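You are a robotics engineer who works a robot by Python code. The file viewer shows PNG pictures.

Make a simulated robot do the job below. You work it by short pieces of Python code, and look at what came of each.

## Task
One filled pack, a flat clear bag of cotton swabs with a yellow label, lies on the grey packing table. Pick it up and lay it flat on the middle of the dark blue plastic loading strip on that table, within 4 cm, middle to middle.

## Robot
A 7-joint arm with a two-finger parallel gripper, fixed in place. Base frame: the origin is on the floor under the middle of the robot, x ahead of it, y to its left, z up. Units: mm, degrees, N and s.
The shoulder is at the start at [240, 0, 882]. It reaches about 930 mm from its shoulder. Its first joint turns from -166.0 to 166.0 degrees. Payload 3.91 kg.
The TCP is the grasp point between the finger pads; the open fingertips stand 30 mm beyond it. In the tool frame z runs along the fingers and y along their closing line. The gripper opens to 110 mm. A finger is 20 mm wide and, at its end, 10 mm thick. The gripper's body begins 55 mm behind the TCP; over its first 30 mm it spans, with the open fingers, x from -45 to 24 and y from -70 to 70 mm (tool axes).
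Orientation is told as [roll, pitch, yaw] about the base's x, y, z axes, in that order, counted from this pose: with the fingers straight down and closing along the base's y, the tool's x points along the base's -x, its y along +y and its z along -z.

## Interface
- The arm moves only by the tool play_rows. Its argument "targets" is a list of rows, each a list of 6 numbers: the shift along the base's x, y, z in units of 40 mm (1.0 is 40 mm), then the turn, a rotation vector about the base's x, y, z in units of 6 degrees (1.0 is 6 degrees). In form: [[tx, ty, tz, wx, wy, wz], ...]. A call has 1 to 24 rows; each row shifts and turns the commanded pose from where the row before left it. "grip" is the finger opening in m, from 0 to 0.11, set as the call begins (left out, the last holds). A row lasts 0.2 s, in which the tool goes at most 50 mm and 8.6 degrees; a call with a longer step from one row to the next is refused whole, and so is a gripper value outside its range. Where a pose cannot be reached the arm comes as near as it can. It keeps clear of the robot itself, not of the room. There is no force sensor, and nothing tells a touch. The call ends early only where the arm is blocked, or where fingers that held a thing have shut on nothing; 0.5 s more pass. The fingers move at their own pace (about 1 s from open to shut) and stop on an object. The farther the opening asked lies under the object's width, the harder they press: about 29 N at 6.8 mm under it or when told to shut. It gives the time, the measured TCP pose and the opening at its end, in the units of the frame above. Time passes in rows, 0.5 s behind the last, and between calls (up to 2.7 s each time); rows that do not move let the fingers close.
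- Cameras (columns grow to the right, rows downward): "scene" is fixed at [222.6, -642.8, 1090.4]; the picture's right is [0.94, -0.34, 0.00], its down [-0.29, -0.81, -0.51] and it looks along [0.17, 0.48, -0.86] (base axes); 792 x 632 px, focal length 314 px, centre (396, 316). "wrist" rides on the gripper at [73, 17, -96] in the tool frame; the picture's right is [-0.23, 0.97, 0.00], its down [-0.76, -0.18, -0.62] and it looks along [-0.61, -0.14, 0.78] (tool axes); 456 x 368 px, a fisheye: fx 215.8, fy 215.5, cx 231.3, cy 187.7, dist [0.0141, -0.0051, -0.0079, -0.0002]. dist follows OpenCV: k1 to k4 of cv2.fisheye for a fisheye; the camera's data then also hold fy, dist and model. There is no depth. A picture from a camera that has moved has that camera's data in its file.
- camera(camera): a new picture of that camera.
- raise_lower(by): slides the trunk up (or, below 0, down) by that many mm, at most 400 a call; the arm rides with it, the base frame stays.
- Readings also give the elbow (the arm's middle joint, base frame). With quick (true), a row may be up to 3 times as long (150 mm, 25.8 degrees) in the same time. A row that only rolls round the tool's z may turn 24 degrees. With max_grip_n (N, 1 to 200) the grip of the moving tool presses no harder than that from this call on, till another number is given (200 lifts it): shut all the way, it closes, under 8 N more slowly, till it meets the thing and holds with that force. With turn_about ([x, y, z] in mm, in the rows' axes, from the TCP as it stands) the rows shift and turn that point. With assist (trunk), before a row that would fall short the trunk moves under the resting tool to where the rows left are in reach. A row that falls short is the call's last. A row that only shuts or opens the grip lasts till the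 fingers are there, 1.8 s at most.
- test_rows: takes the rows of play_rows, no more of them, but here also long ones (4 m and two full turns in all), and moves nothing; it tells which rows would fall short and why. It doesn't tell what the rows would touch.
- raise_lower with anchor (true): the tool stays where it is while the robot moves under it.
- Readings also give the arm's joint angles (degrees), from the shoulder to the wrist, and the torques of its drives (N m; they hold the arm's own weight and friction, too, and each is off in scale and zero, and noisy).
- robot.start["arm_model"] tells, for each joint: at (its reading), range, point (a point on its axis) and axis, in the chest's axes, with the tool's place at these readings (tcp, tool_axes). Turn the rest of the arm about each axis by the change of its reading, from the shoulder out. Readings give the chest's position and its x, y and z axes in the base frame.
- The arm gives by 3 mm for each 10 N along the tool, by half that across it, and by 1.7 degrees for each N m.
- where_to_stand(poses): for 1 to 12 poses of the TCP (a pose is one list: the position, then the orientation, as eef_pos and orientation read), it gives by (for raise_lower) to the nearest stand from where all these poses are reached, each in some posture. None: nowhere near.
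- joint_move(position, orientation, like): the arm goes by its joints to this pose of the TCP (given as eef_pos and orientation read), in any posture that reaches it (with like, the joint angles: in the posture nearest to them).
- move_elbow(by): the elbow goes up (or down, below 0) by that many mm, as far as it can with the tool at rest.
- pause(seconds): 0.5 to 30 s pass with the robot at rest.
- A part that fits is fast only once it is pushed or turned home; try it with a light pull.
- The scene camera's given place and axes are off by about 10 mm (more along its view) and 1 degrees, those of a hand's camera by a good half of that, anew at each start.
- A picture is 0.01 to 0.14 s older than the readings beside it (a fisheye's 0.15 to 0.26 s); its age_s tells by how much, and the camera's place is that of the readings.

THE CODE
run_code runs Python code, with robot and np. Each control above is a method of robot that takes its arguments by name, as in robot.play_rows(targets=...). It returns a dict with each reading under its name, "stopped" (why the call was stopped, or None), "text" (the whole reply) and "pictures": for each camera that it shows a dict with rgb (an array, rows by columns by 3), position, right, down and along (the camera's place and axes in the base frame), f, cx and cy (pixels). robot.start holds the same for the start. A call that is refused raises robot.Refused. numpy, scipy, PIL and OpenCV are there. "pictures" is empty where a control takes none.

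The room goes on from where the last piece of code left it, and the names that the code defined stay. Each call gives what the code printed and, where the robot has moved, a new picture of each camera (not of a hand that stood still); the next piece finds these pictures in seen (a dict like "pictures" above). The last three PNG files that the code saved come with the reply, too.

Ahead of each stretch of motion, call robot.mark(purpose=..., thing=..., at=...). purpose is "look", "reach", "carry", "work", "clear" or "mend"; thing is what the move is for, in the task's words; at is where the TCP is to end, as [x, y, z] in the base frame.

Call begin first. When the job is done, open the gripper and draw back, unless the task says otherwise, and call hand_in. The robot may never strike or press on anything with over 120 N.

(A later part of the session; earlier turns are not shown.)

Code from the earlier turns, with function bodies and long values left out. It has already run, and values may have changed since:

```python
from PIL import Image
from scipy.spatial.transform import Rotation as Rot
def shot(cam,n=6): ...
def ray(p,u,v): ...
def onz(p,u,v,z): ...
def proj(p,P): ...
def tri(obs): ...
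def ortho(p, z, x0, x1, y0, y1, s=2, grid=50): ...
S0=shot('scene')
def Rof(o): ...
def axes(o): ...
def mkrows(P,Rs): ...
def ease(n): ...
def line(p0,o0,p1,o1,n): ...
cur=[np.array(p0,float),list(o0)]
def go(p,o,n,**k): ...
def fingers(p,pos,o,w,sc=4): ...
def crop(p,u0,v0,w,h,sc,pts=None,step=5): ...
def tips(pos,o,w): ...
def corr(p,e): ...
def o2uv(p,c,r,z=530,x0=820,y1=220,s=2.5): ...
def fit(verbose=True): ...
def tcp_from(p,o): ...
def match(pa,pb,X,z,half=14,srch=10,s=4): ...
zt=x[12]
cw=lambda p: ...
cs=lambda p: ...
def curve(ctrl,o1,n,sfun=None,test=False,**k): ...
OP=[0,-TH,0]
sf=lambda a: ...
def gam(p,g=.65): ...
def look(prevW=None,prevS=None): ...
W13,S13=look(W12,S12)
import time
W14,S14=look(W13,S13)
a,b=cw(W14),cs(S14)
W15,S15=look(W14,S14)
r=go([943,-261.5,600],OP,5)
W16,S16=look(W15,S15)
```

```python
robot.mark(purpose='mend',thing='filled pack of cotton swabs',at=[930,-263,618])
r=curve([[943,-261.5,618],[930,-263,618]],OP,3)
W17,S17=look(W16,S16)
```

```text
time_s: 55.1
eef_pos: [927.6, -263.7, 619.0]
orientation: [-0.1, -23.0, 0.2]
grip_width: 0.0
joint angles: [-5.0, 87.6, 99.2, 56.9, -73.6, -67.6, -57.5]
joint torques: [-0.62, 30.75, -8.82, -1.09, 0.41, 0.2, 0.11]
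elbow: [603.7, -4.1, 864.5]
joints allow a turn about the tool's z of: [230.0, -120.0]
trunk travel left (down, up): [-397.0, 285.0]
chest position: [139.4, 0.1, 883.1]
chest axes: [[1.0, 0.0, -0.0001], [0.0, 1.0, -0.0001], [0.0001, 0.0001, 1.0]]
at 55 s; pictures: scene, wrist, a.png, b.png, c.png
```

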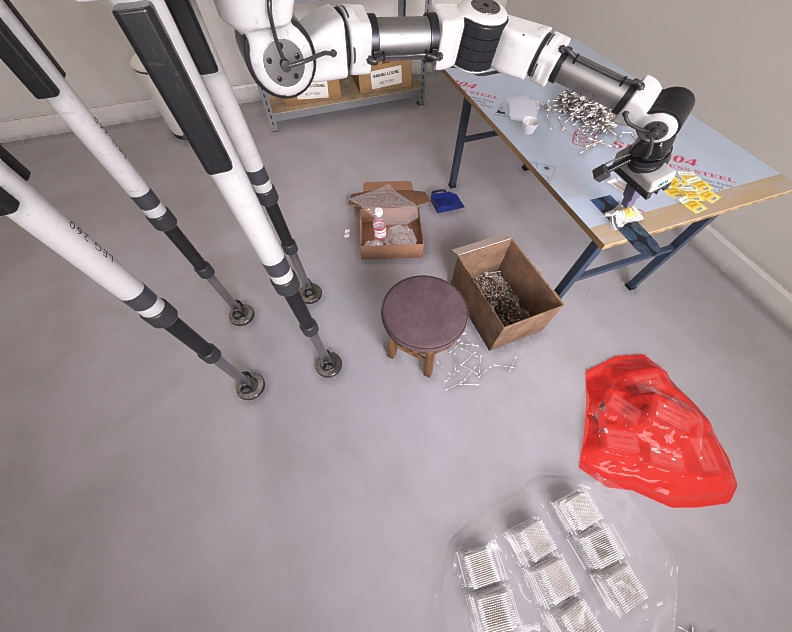

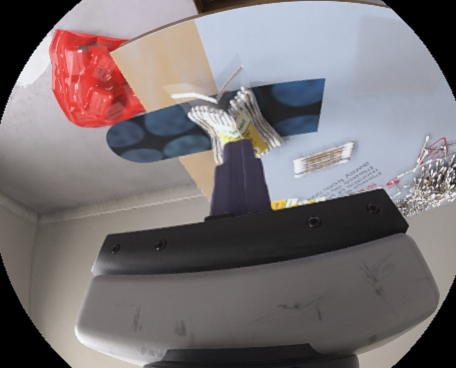

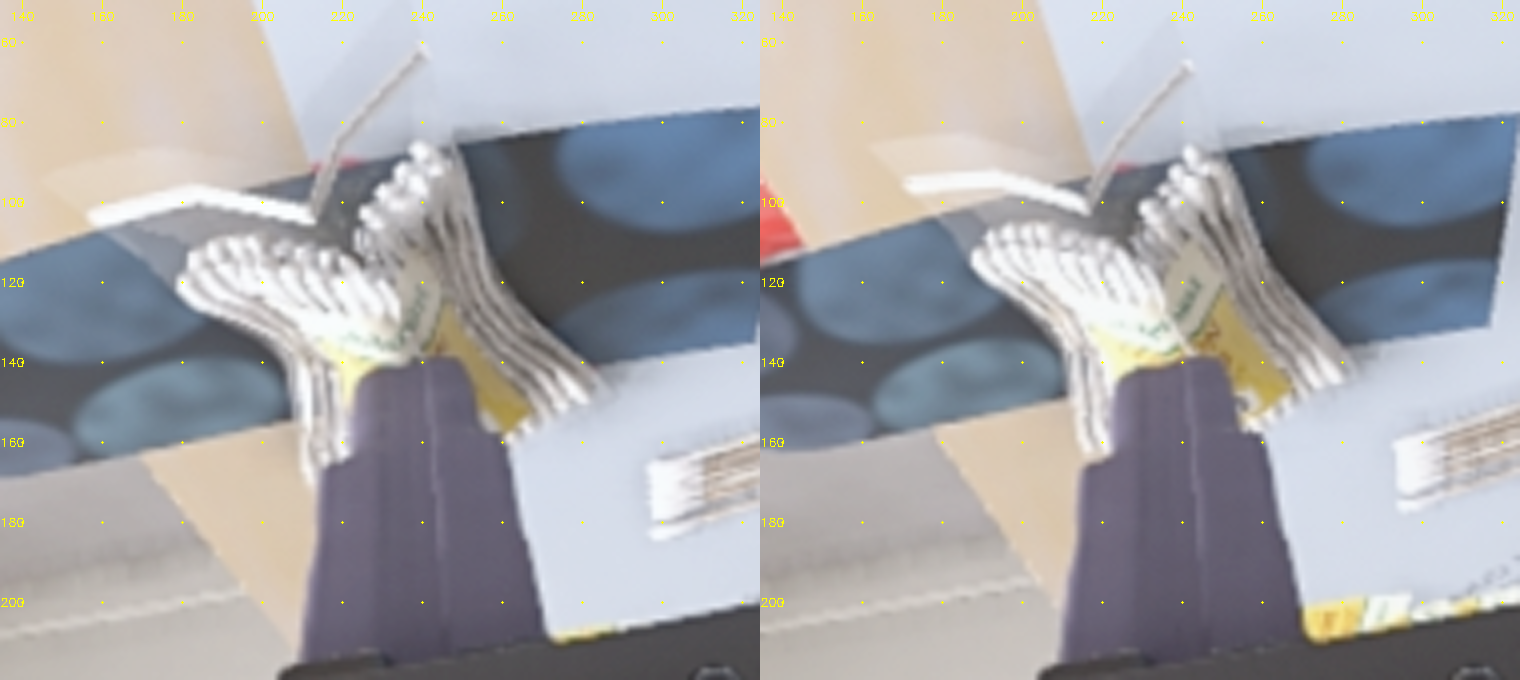

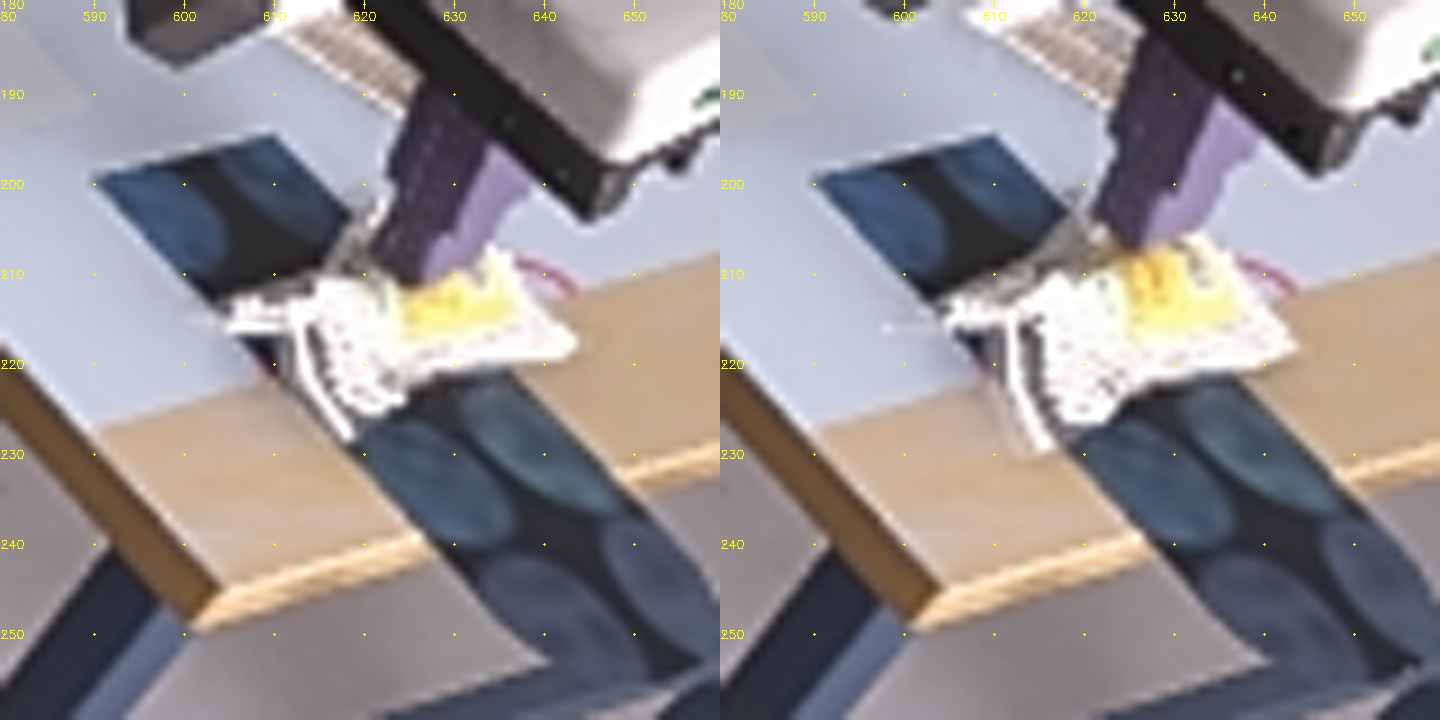

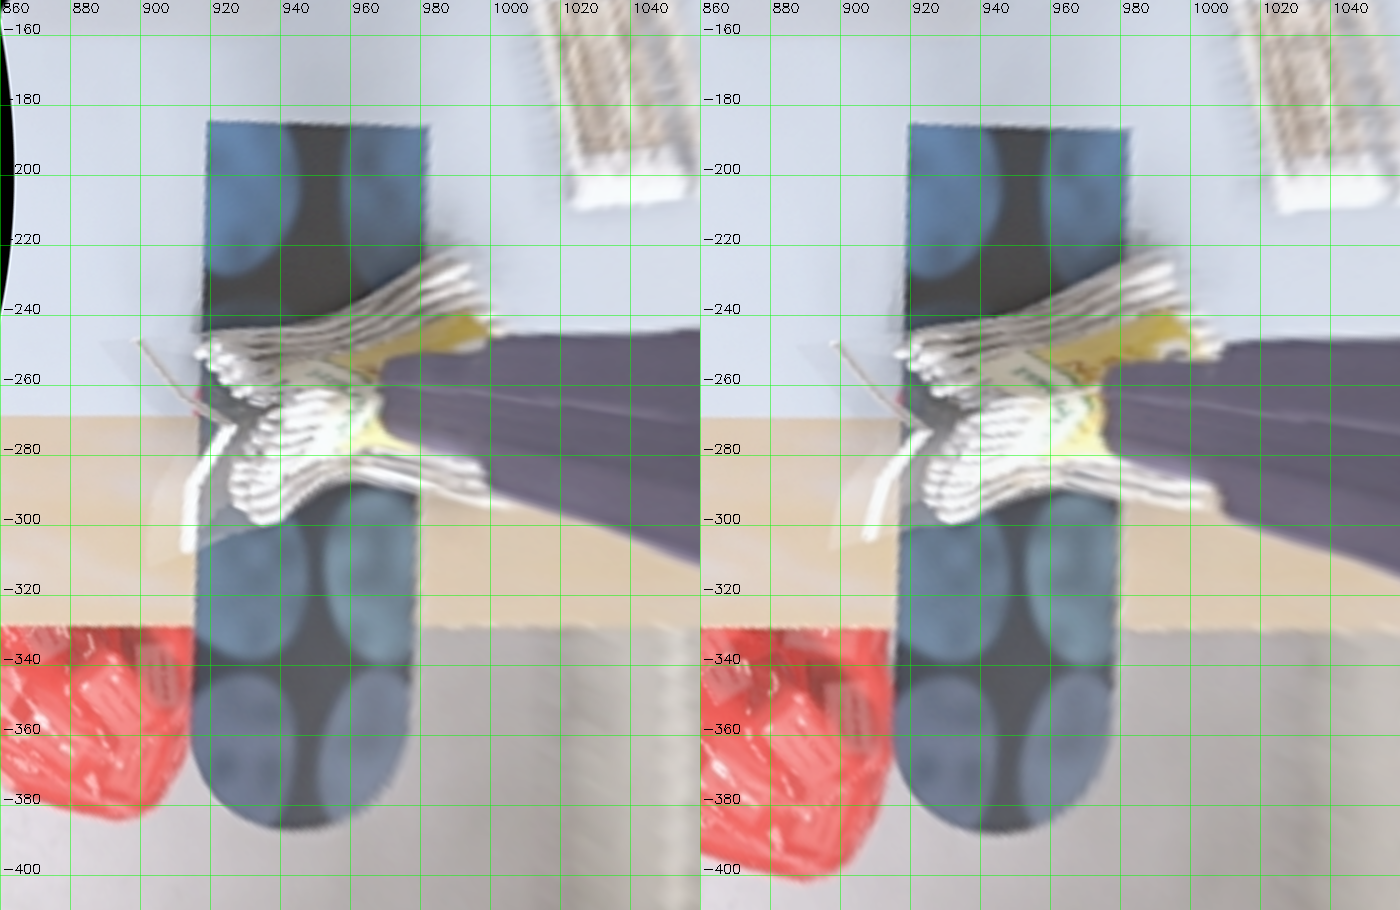

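```python
robot.mark(purpose='mend',thing='filled pack of cotton swabs',at=[919,-262.5,595])
r=curve([[919,-262.5,617],[919,-262.5,612],[919,-262.5,595]],OP,6)
W18,S18=look(W17,S17)
```

```text
time_s: 56.9
eef_pos: [918.2, -261.8, 595.8]
orientation: [-0.1, -22.9, 0.3]
grip_width: 0.0
joint angles: [-5.8, 85.8, 99.8, 59.1, -71.4, -66.6, -59.7]
joint torques: [-0.74, 29.78, -8.63, -0.81, 0.47, 0.34, 0.07]
elbow: [599.2, 3.3, 850.5]
joints allow a turn about the tool's z of: [230.0, -120.0]
trunk travel left (down, up): [-397.0, 285.0]
chest position: [139.4, 0.1, 883.1]
chest axes: [[1.0, 0.0, 0.0], [0.0, 1.0, 0.0], [0.0, 0.0, 1.0]]
at 57 s; pictures: scene, wrist, a.png, b.png, c.png
```

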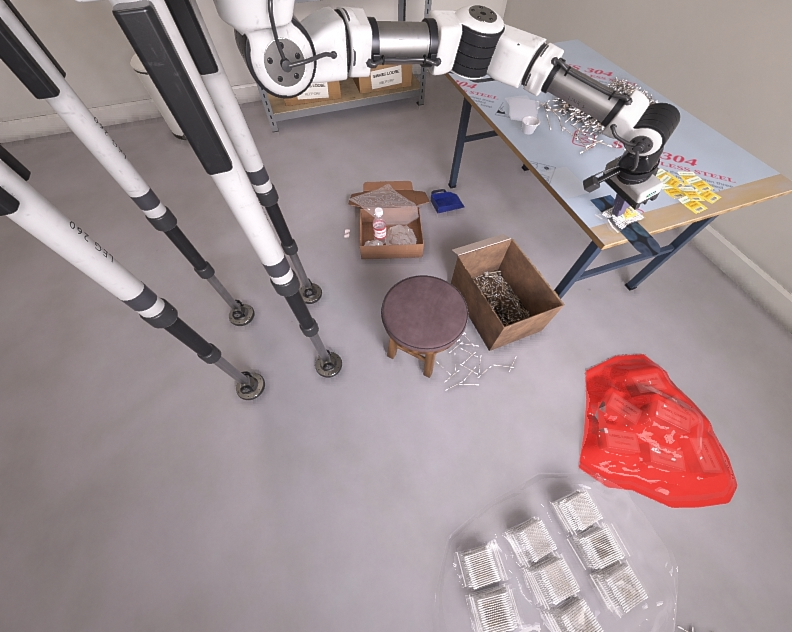

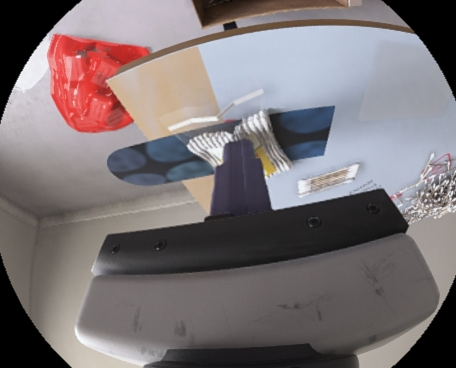

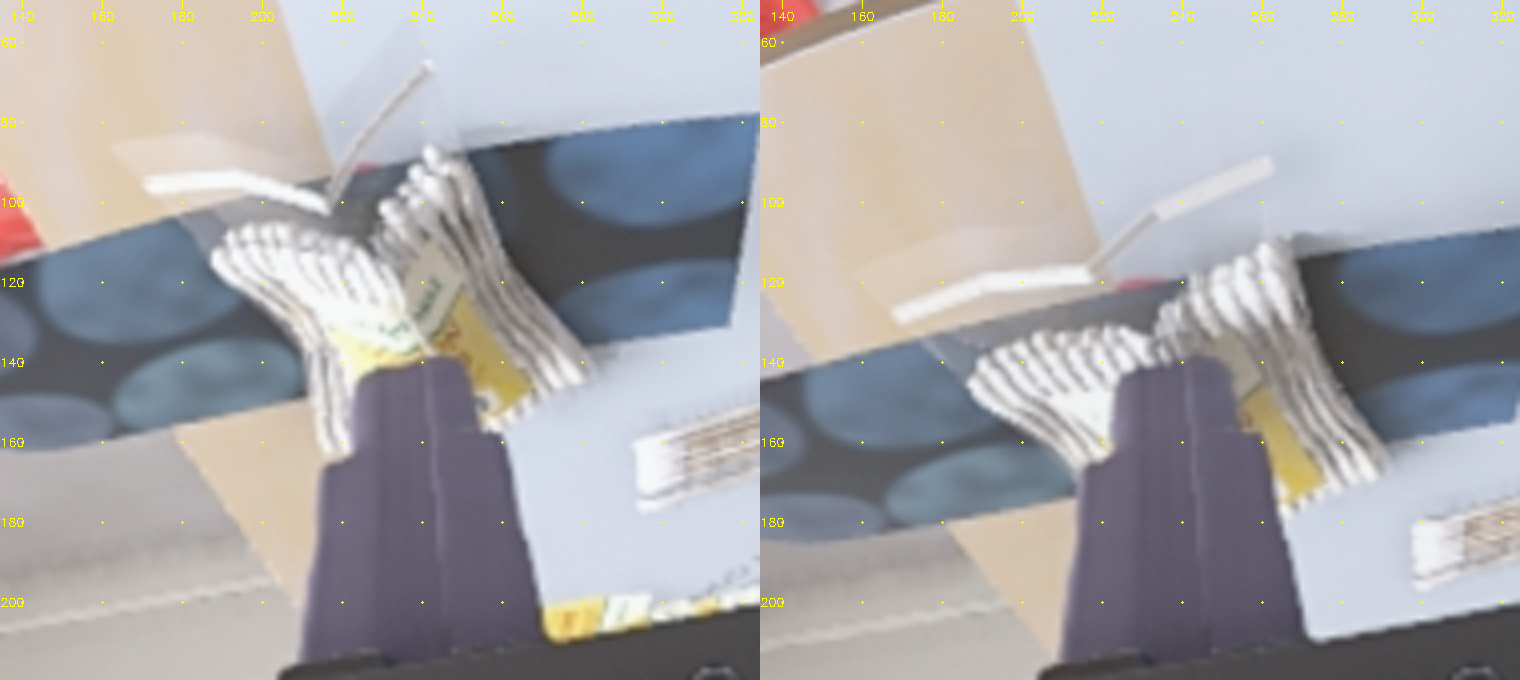

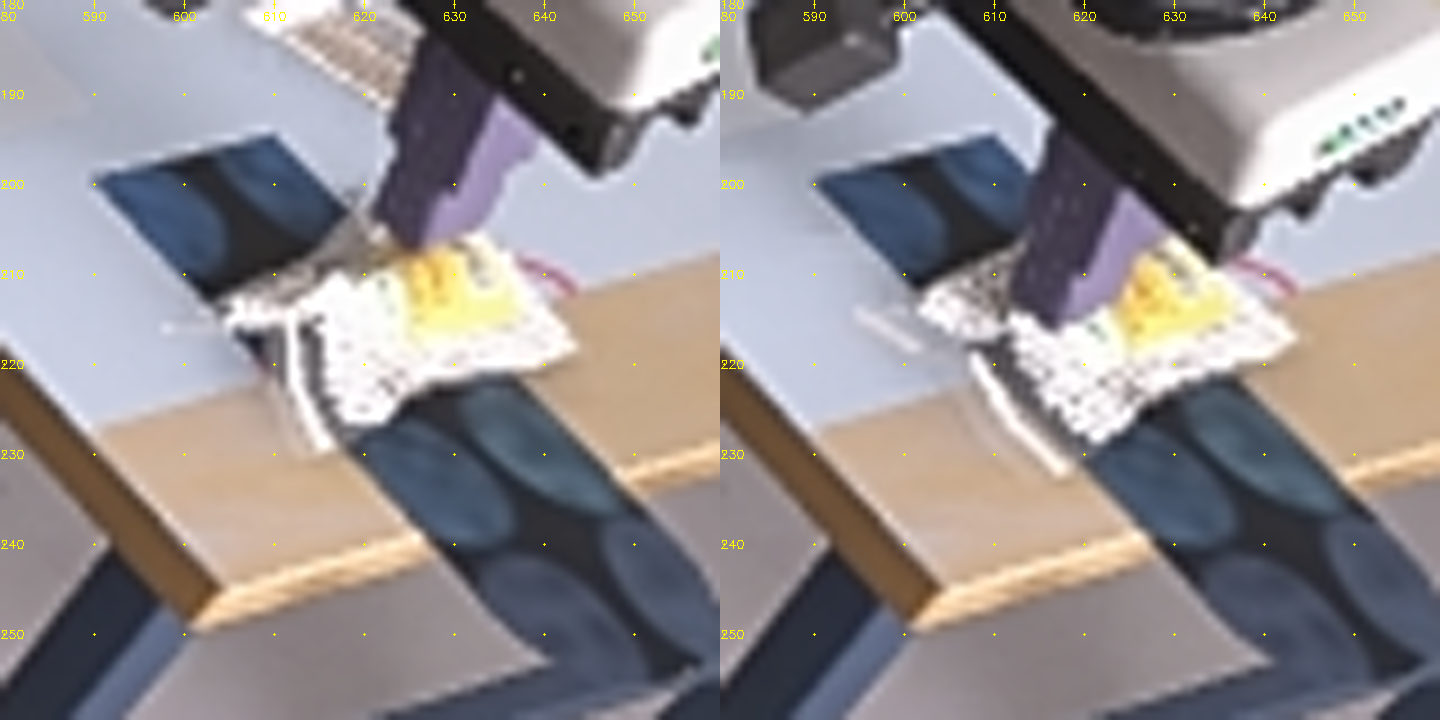

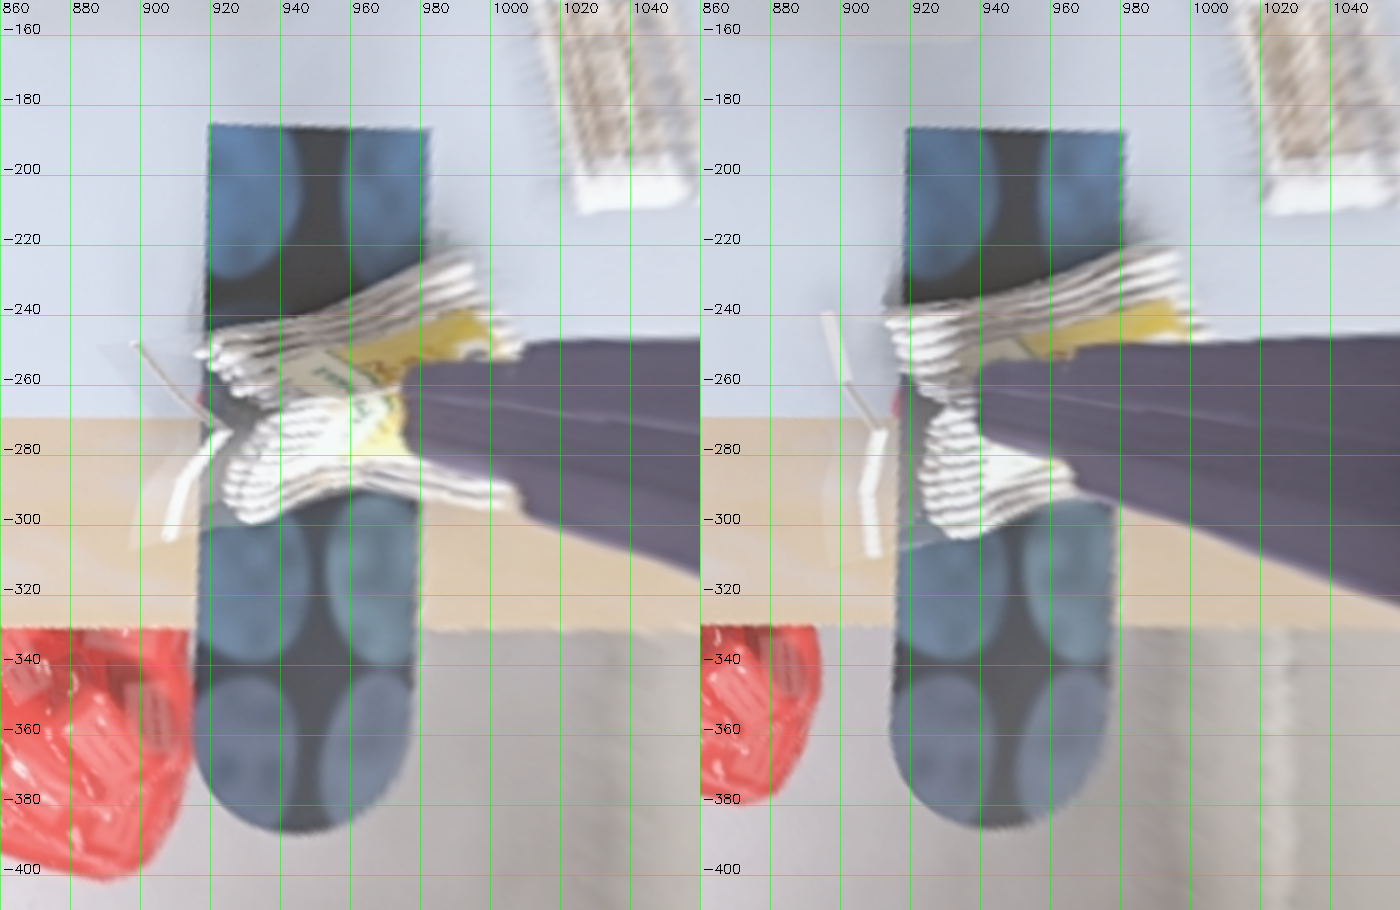

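```python
def path(pts,o,**k):
    P=[cur[0]]+[np.array(q,float) for q in pts];n=len(pts)
    rv=(Rof(o)*Rof(cur[1]).inv()).as_rotvec()
    r=robot.play_rows(targets=mkrows(P,[Rot.from_rotvec(rv*i/n)*Rof(cur[1]) for i in range(n+1)]),**k)
    cur[0]=P[-1];cur[1]=list(o);print(r['text']);return r
robot.mark(purpose='mend',thing='filled pack of cotton swabs',at=[946,-262,612])
r=path([[919,-262.5,592.5],[919,-262.5,591],[919,-262.5,591],[919,-262.5,598],[923,-262.5,609],[934,-262,613],[943,-262,613],[946,-262,612]],OP)
W19,S19=look(W18,S18)
```

```text
time_s: 59.0
eef_pos: [945.7, -261.7, 613.3]
orientation: [-0.1, -22.8, 0.3]
grip_width: 0.0
joint angles: [-2.1, 85.7, 97.0, 49.7, -73.1, -67.1, -52.9]
joint torques: [-0.89, 31.34, -7.62, -0.3, 0.53, 0.42, 0.06]
elbow: [599.0, -22.2, 852.4]
joints allow a turn about the tool's z of: [220.0, -120.0]
trunk travel left (down, up): [-397.0, 285.0]
chest position: [139.4, 0.1, 883.1]
chest axes: [[1.0, 0.0, 0.0], [0.0, 1.0, 0.0], [0.0, 0.0, 1.0]]
at 59 s; pictures: scene, wrist, a.png, b.png, c.png
```

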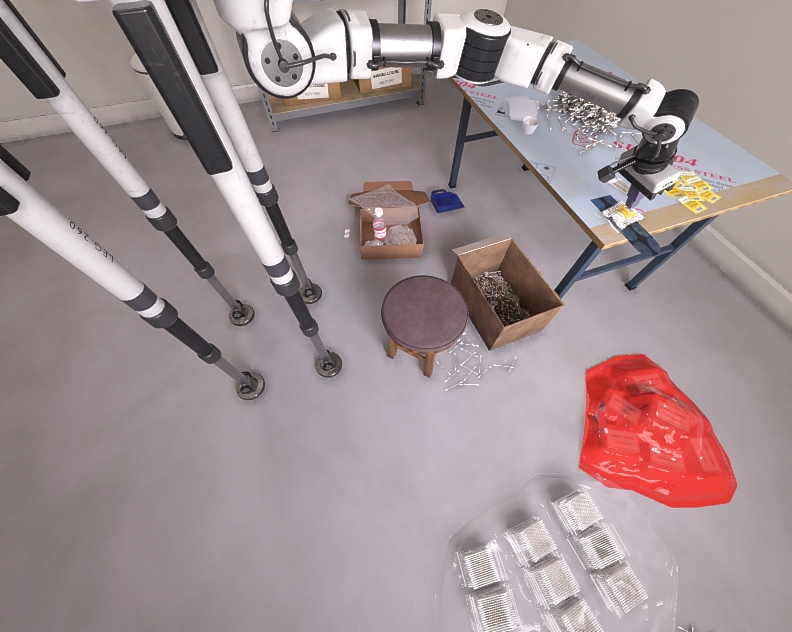

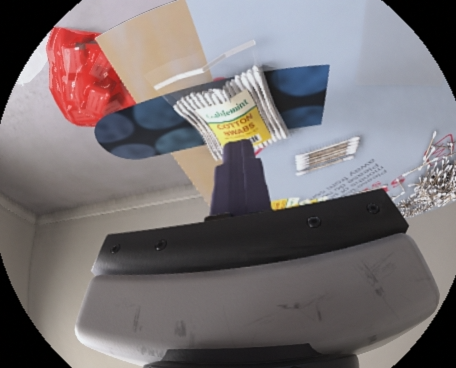

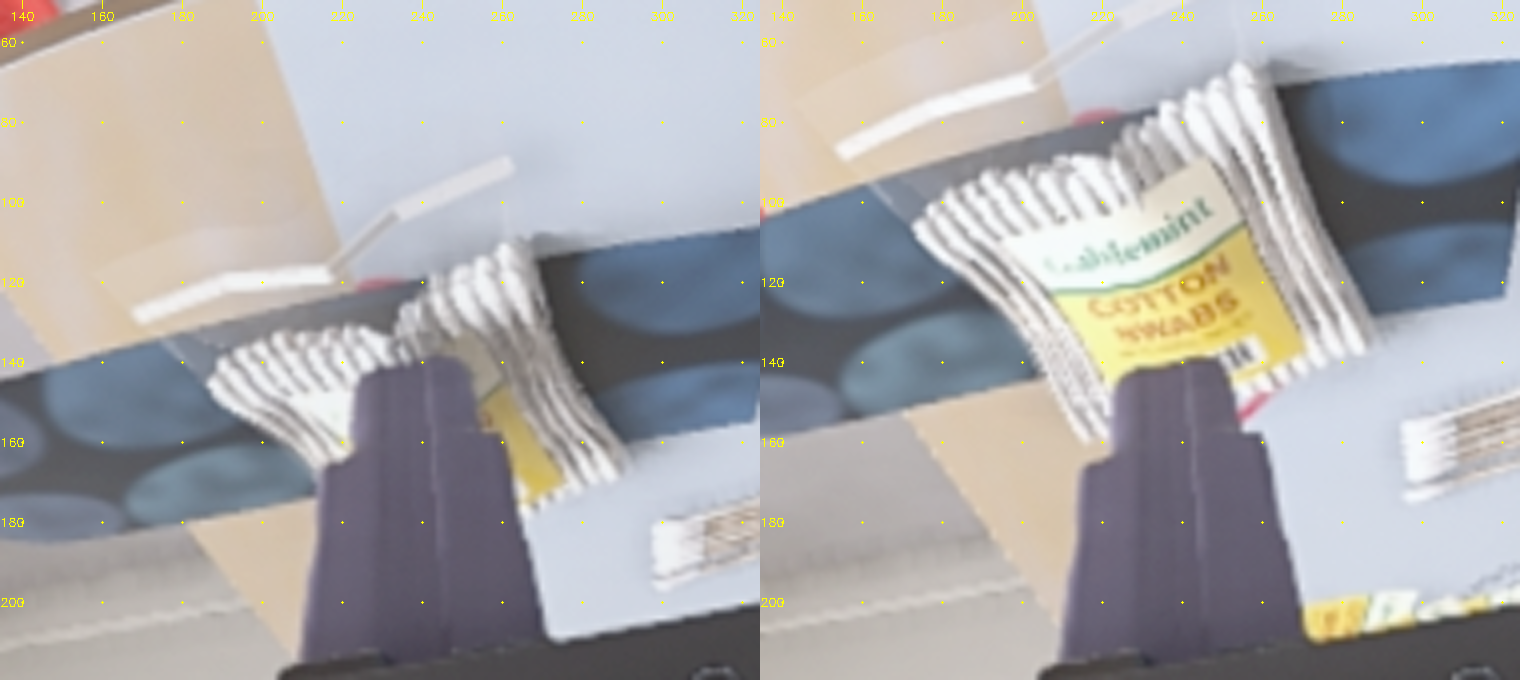

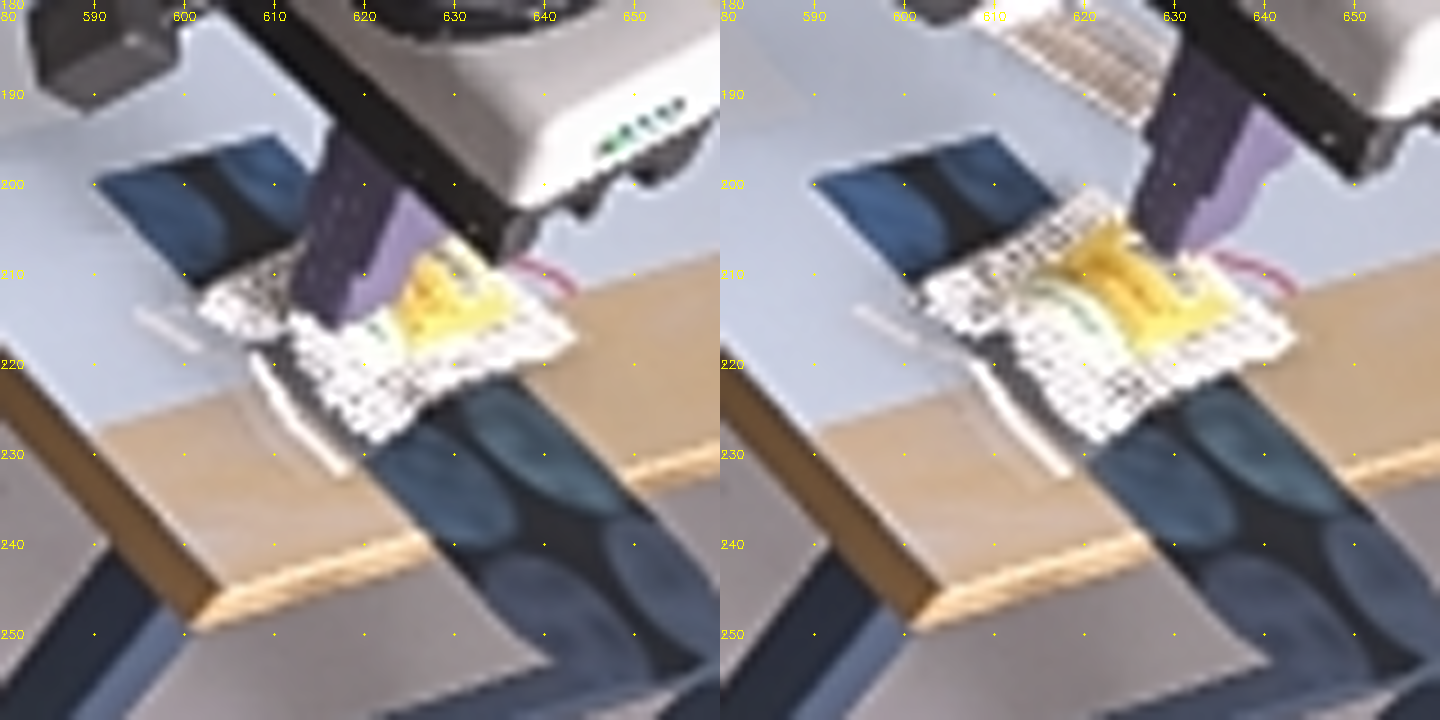

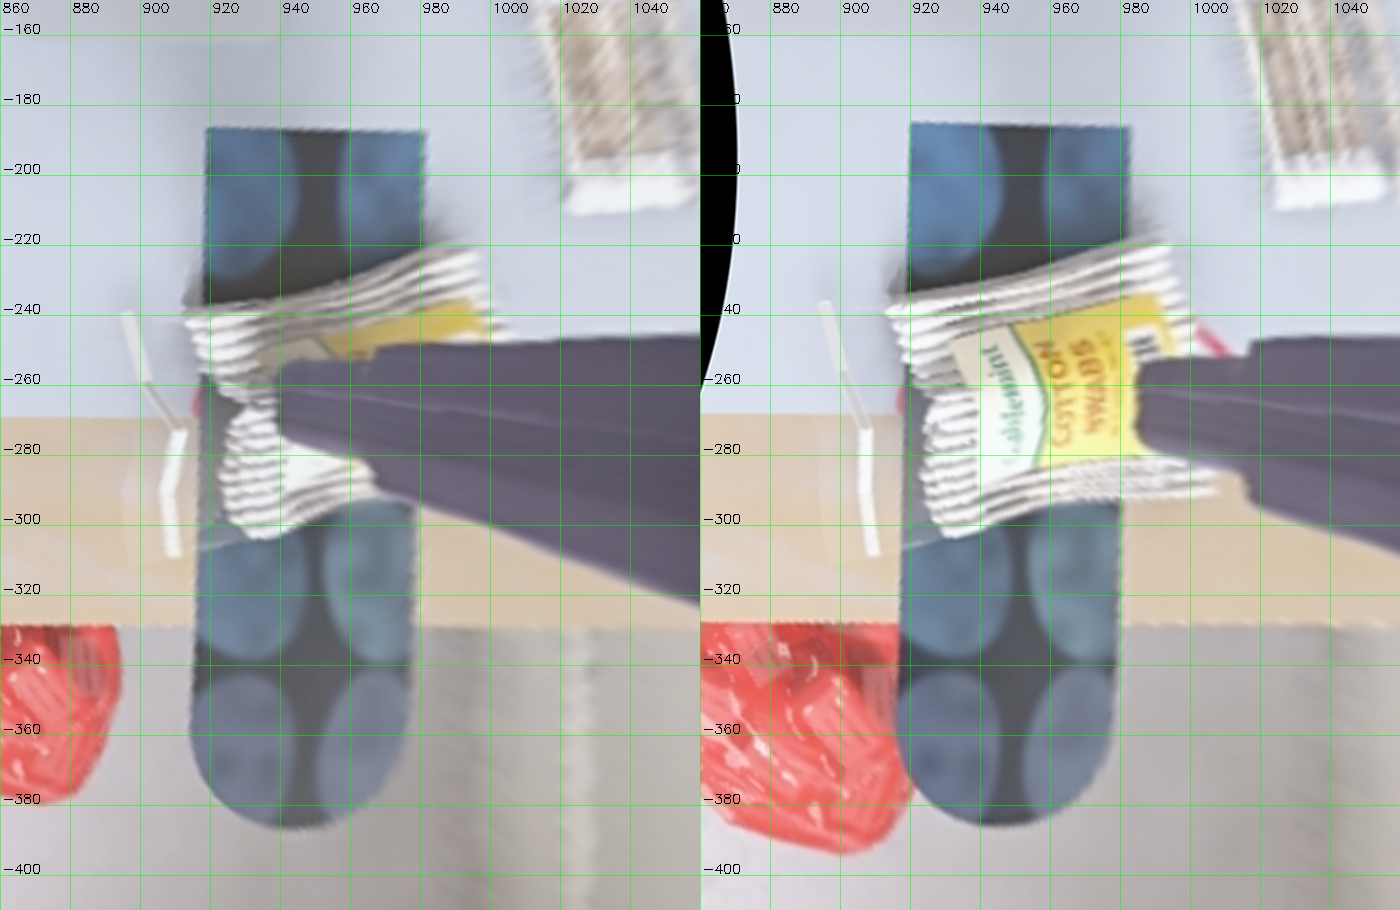

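```python
robot.mark(purpose='mend',thing='filled pack of cotton swabs',at=[946,-262,589.5])
r=path([[946,-262,606],[946,-262,598],[946,-262,592.5],[946,-262,589.5],[946,-262,589.5],[946,-262,596],[944,-262,610],[942,-262,622],[941,-262,627]],OP)
W20,S20=look(W19,S19)
```

```text
time_s: 61.4
eef_pos: [940.7, -262.5, 629.9]
orientation: [-0.1, -22.9, 0.3]
grip_width: 0.0
joint angles: [-3.3, 87.6, 97.5, 52.6, -74.2, -68.2, -54.3]
joint torques: [-0.2, 31.0, -8.21, -1.0, 0.27, 0.21, 0.08]
elbow: [602.7, -13.6, 862.9]
joints allow a turn about the tool's z of: [220.0, -120.0]
trunk travel left (down, up): [-397.0, 285.0]
chest position: [140.9, 0.9, 881.2]
chest axes: [[1.0, 0.0, 0.0], [0.0, 1.0, 0.0], [0.0, 0.0, 1.0]]
at 62 s; pictures: scene, wrist, a.png, b.png, c.png
```

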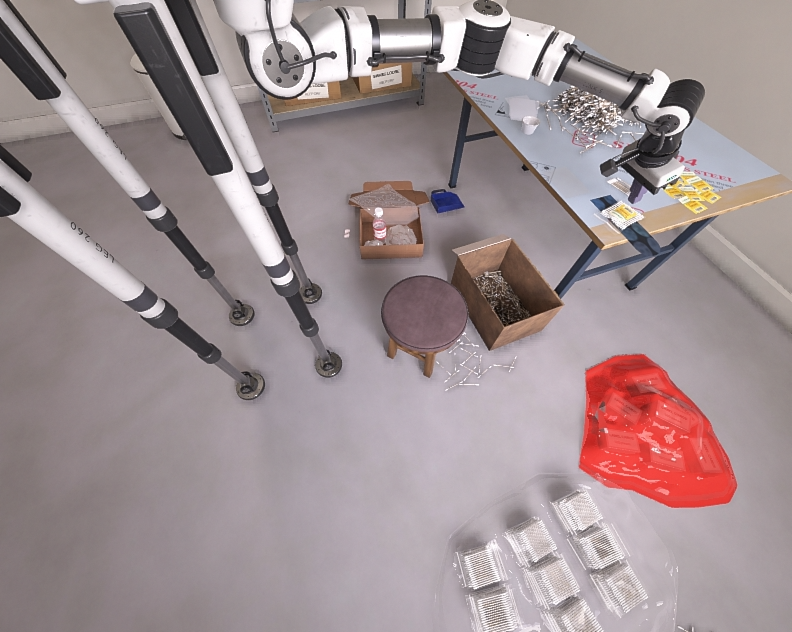

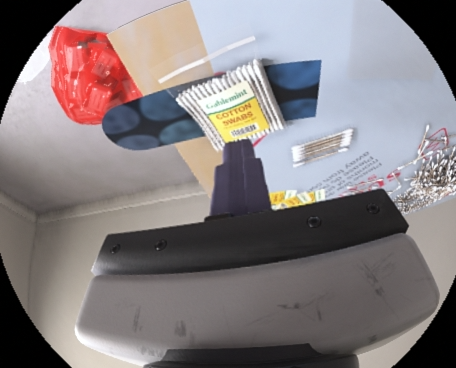

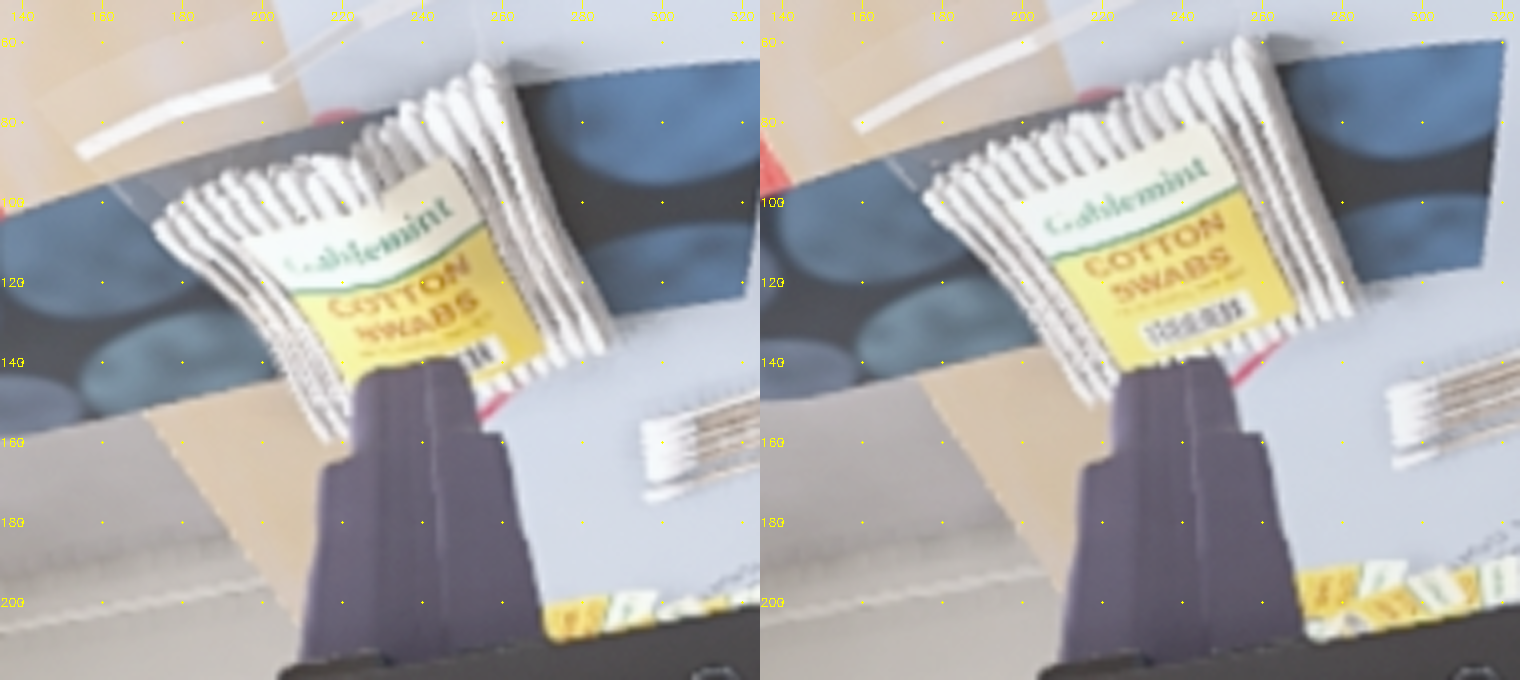

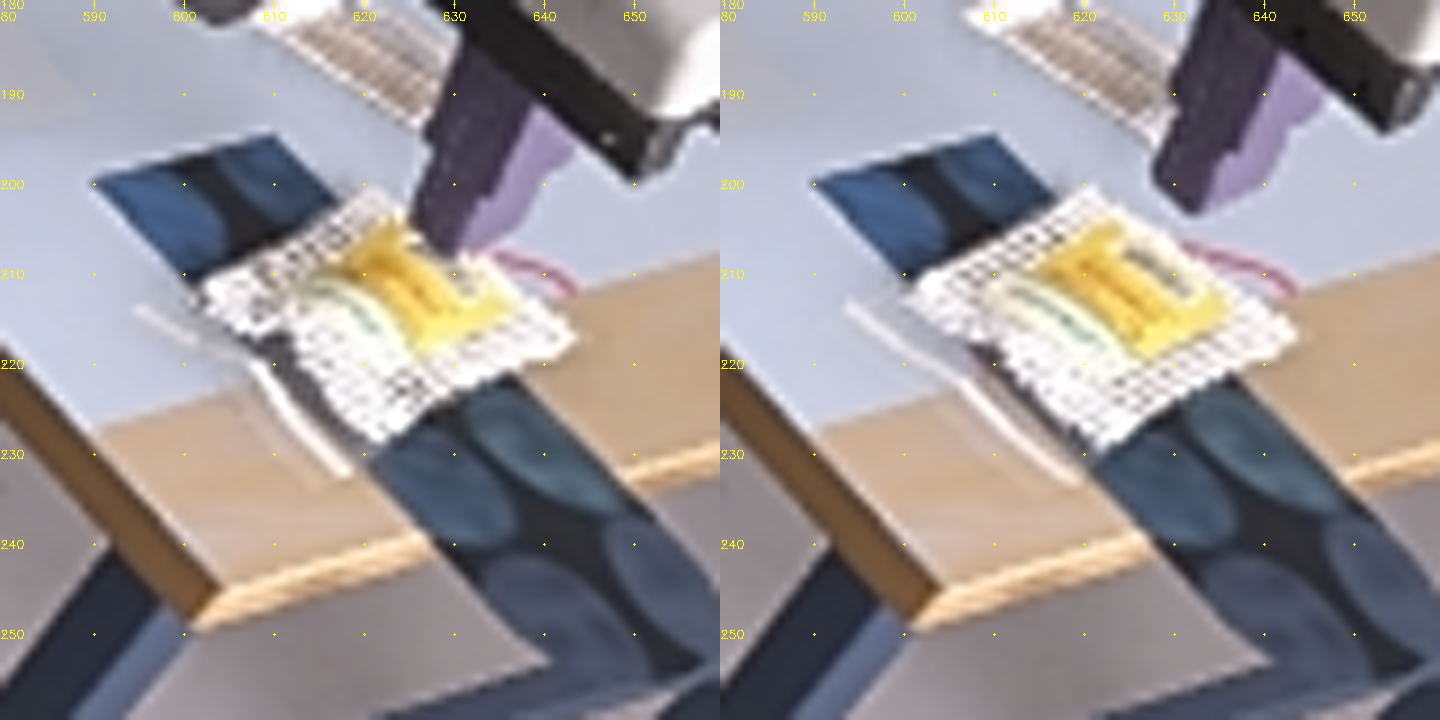

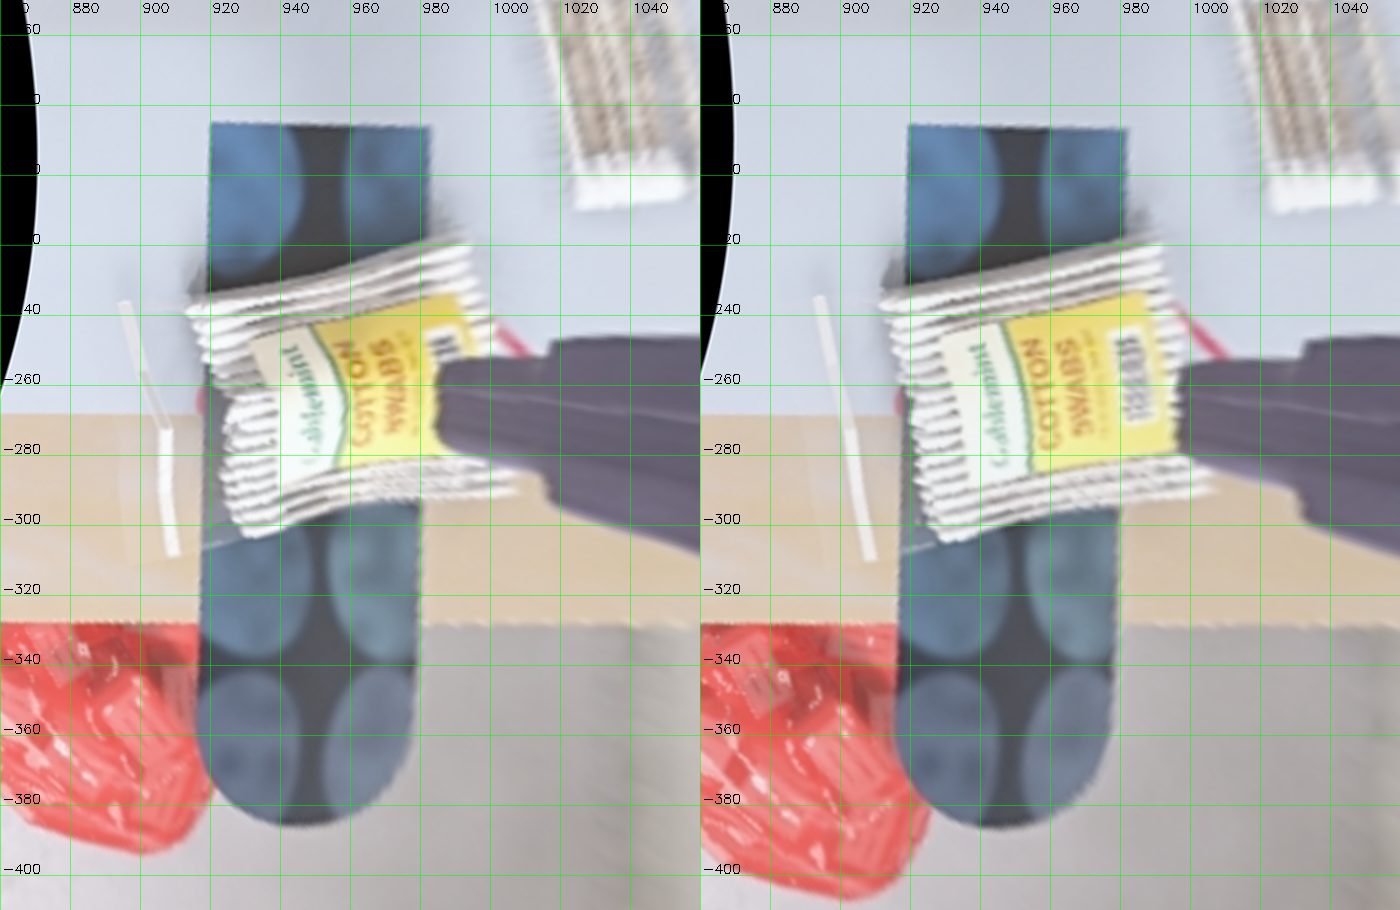

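```python
robot.mark(purpose='clear',thing='filled pack of cotton swabs',at=[875,-255,745])
r=go([875,-255,745],OP,6,grip=0.11,max_grip_n=200)
S21=shot('scene');W21=shot('wrist')
Image.fromarray(np.hstack([ortho(cw(W21),zt+1,850,1050,-410,-150,3.5,20),ortho(cw(W21),zt+8,850,1050,-410,-150,3.5,20)])).save('a.png')
Image.fromarray(np.hstack([ortho(cs(S0),zt,820,1280,-430,300,1.5),ortho(cs(S21),zt,820,1280,-430,300,1.5)])).save('b.png')
a=cw(W20)
def at(c,r_,z): return onz(a,*proj(a,[860+(c-700)/3.5,-150-r_/3.5,zt+1])[0],z)
lab=np.mean([at(c,r_,zt+12) for c,r_ in ((940,332),(1145,291),(1180,452),(975,487))],0)
zp=np.mean([at(820,296,zt+6),at(871,562,zt+6)],0)
st=(np.mean([at(909,125,zt+1),at(1128,129,zt+1)],0)+at(1000,828,zt+1))/2
u=(zp-lab)[:2];u/=np.linalg.norm(u);bag=lab[:2]+12*u
print('label',lab,'bag',bag,'strip',st,np.linalg.norm(lab[:2]-st[:2]),np.linalg.norm(bag-st[:2]))
```

```text
time_s: 63.1
eef_pos: [874.4, -253.7, 746.1]
orientation: [0.0, -22.9, 0.2]
grip_width: 110.1
joint angles: [-13.2, 98.9, 93.3, 75.6, -78.8, -78.6, -64.4]
joint torques: [-1.22, 28.48, -10.2, -1.18, 0.39, 0.14, 0.12]
elbow: [594.1, 46.6, 935.4]
joints allow a turn about the tool's z of: [230.0, -110.0]
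trunk travel left (down, up): [-397.0, 285.0]
chest position: [140.9, 0.9, 880.7]
chest axes: [[1.0, 0.0, -0.0001], [0.0, 1.0, 0.0], [0.0001, 0.0, 1.0]]
label [ 953.07 -260.75  561.07] bag [ 941.32 -263.17] strip [ 948.35 -286.43  550.07] 26.105167388237742 24.29823759238562
at 63 s; pictures: scene, wrist, a.png, b.png
```

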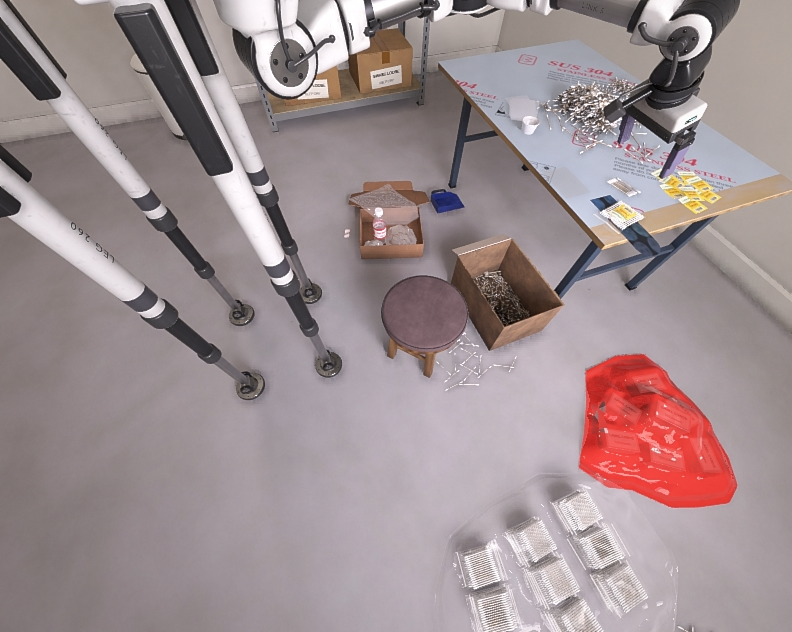

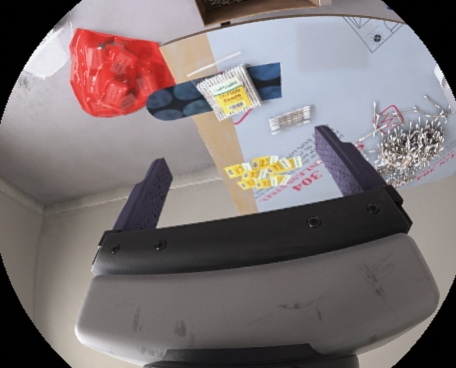

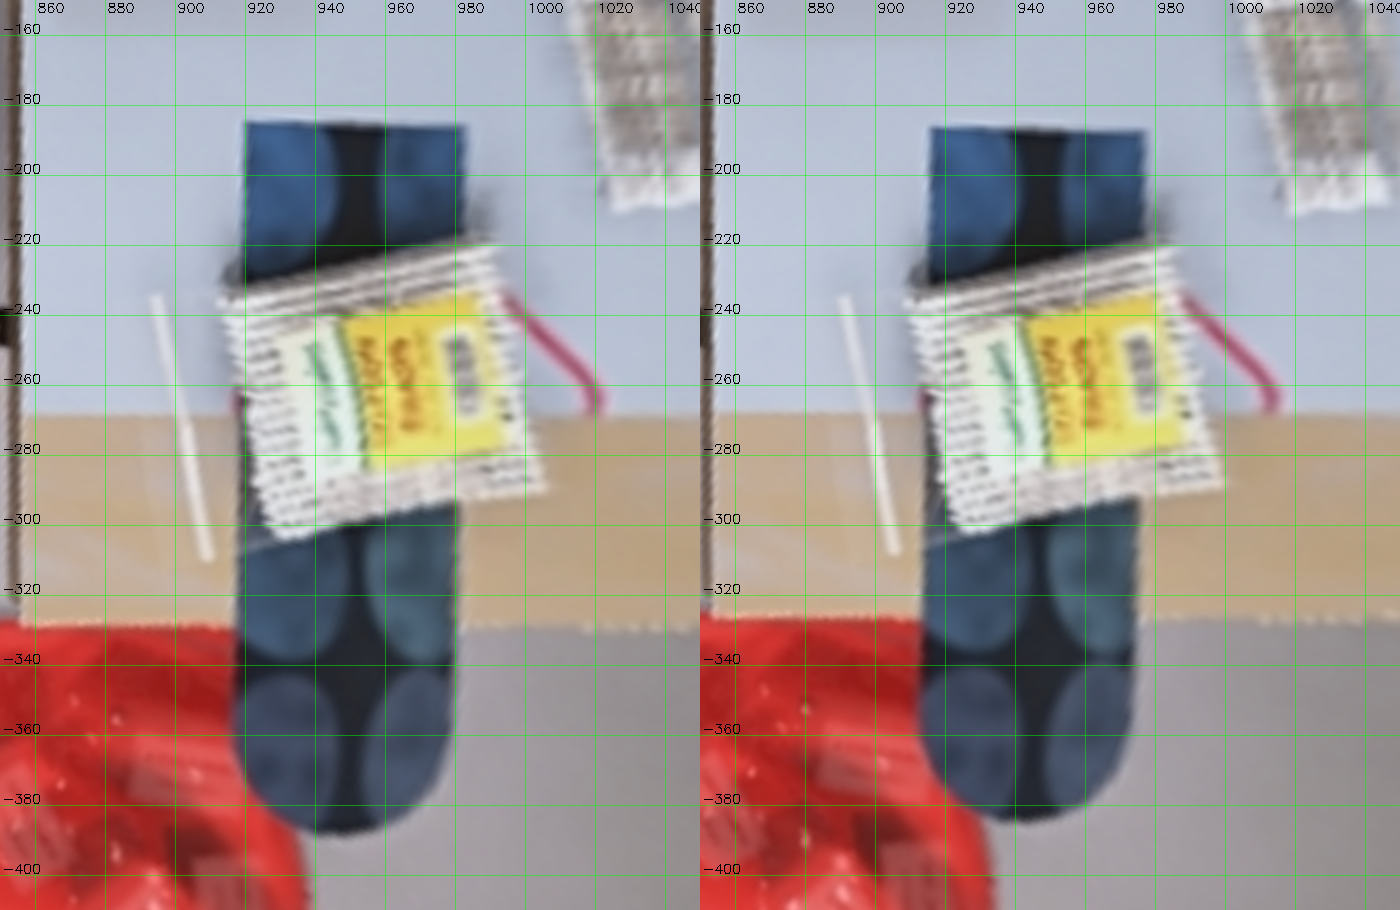

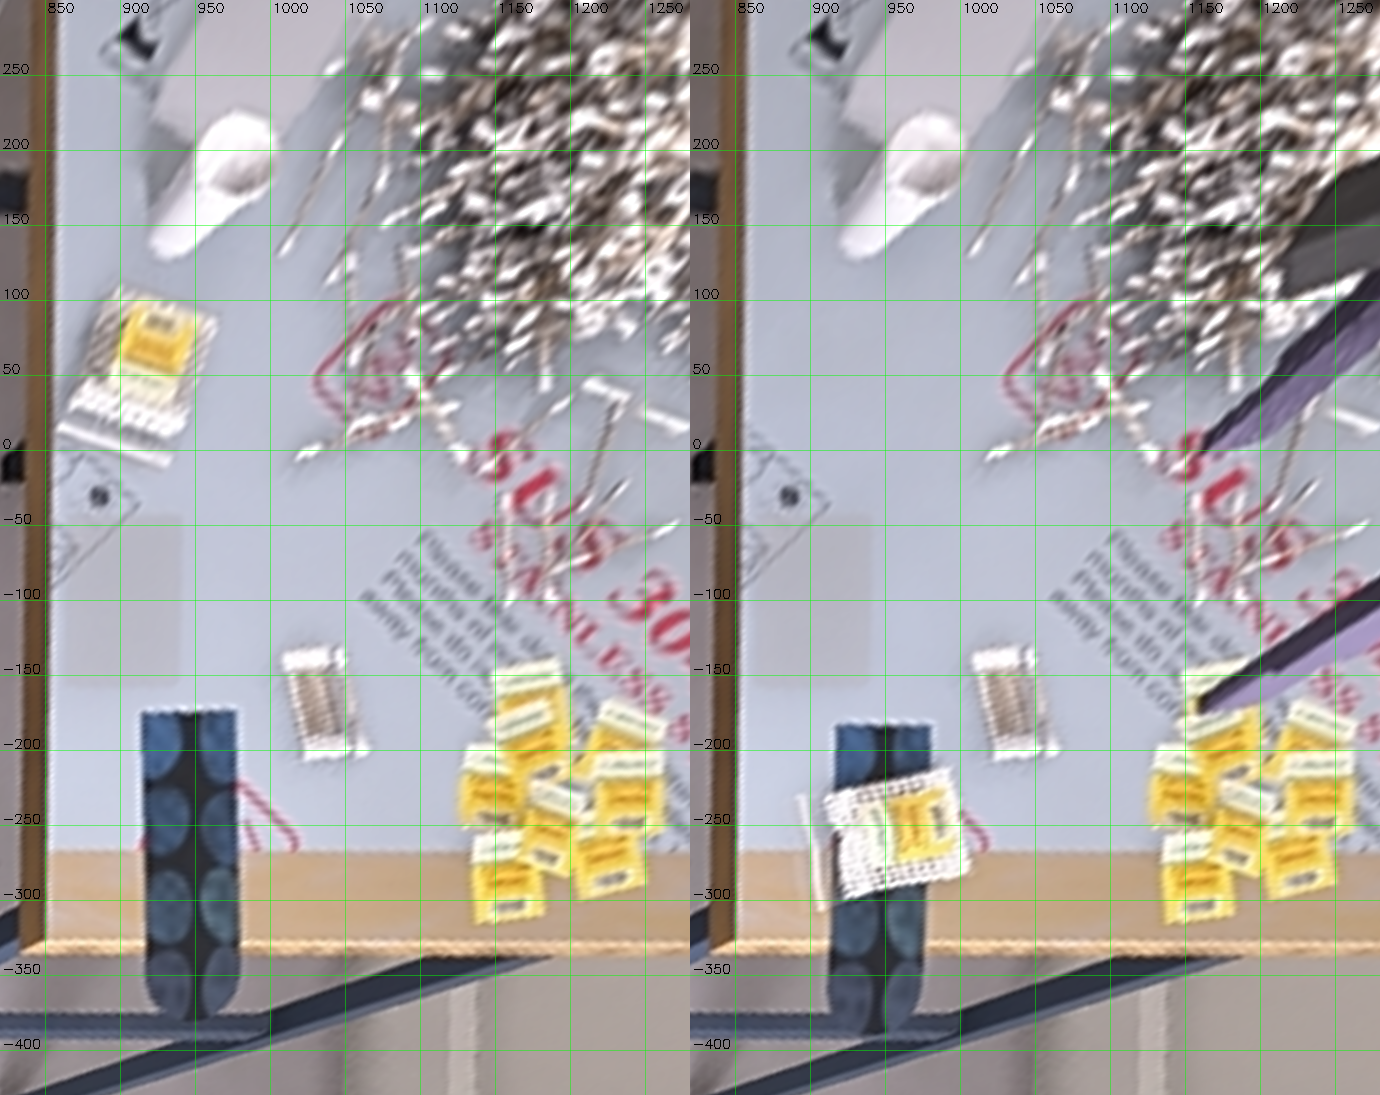

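Request:
hand_in()

```text
Handed in.
```

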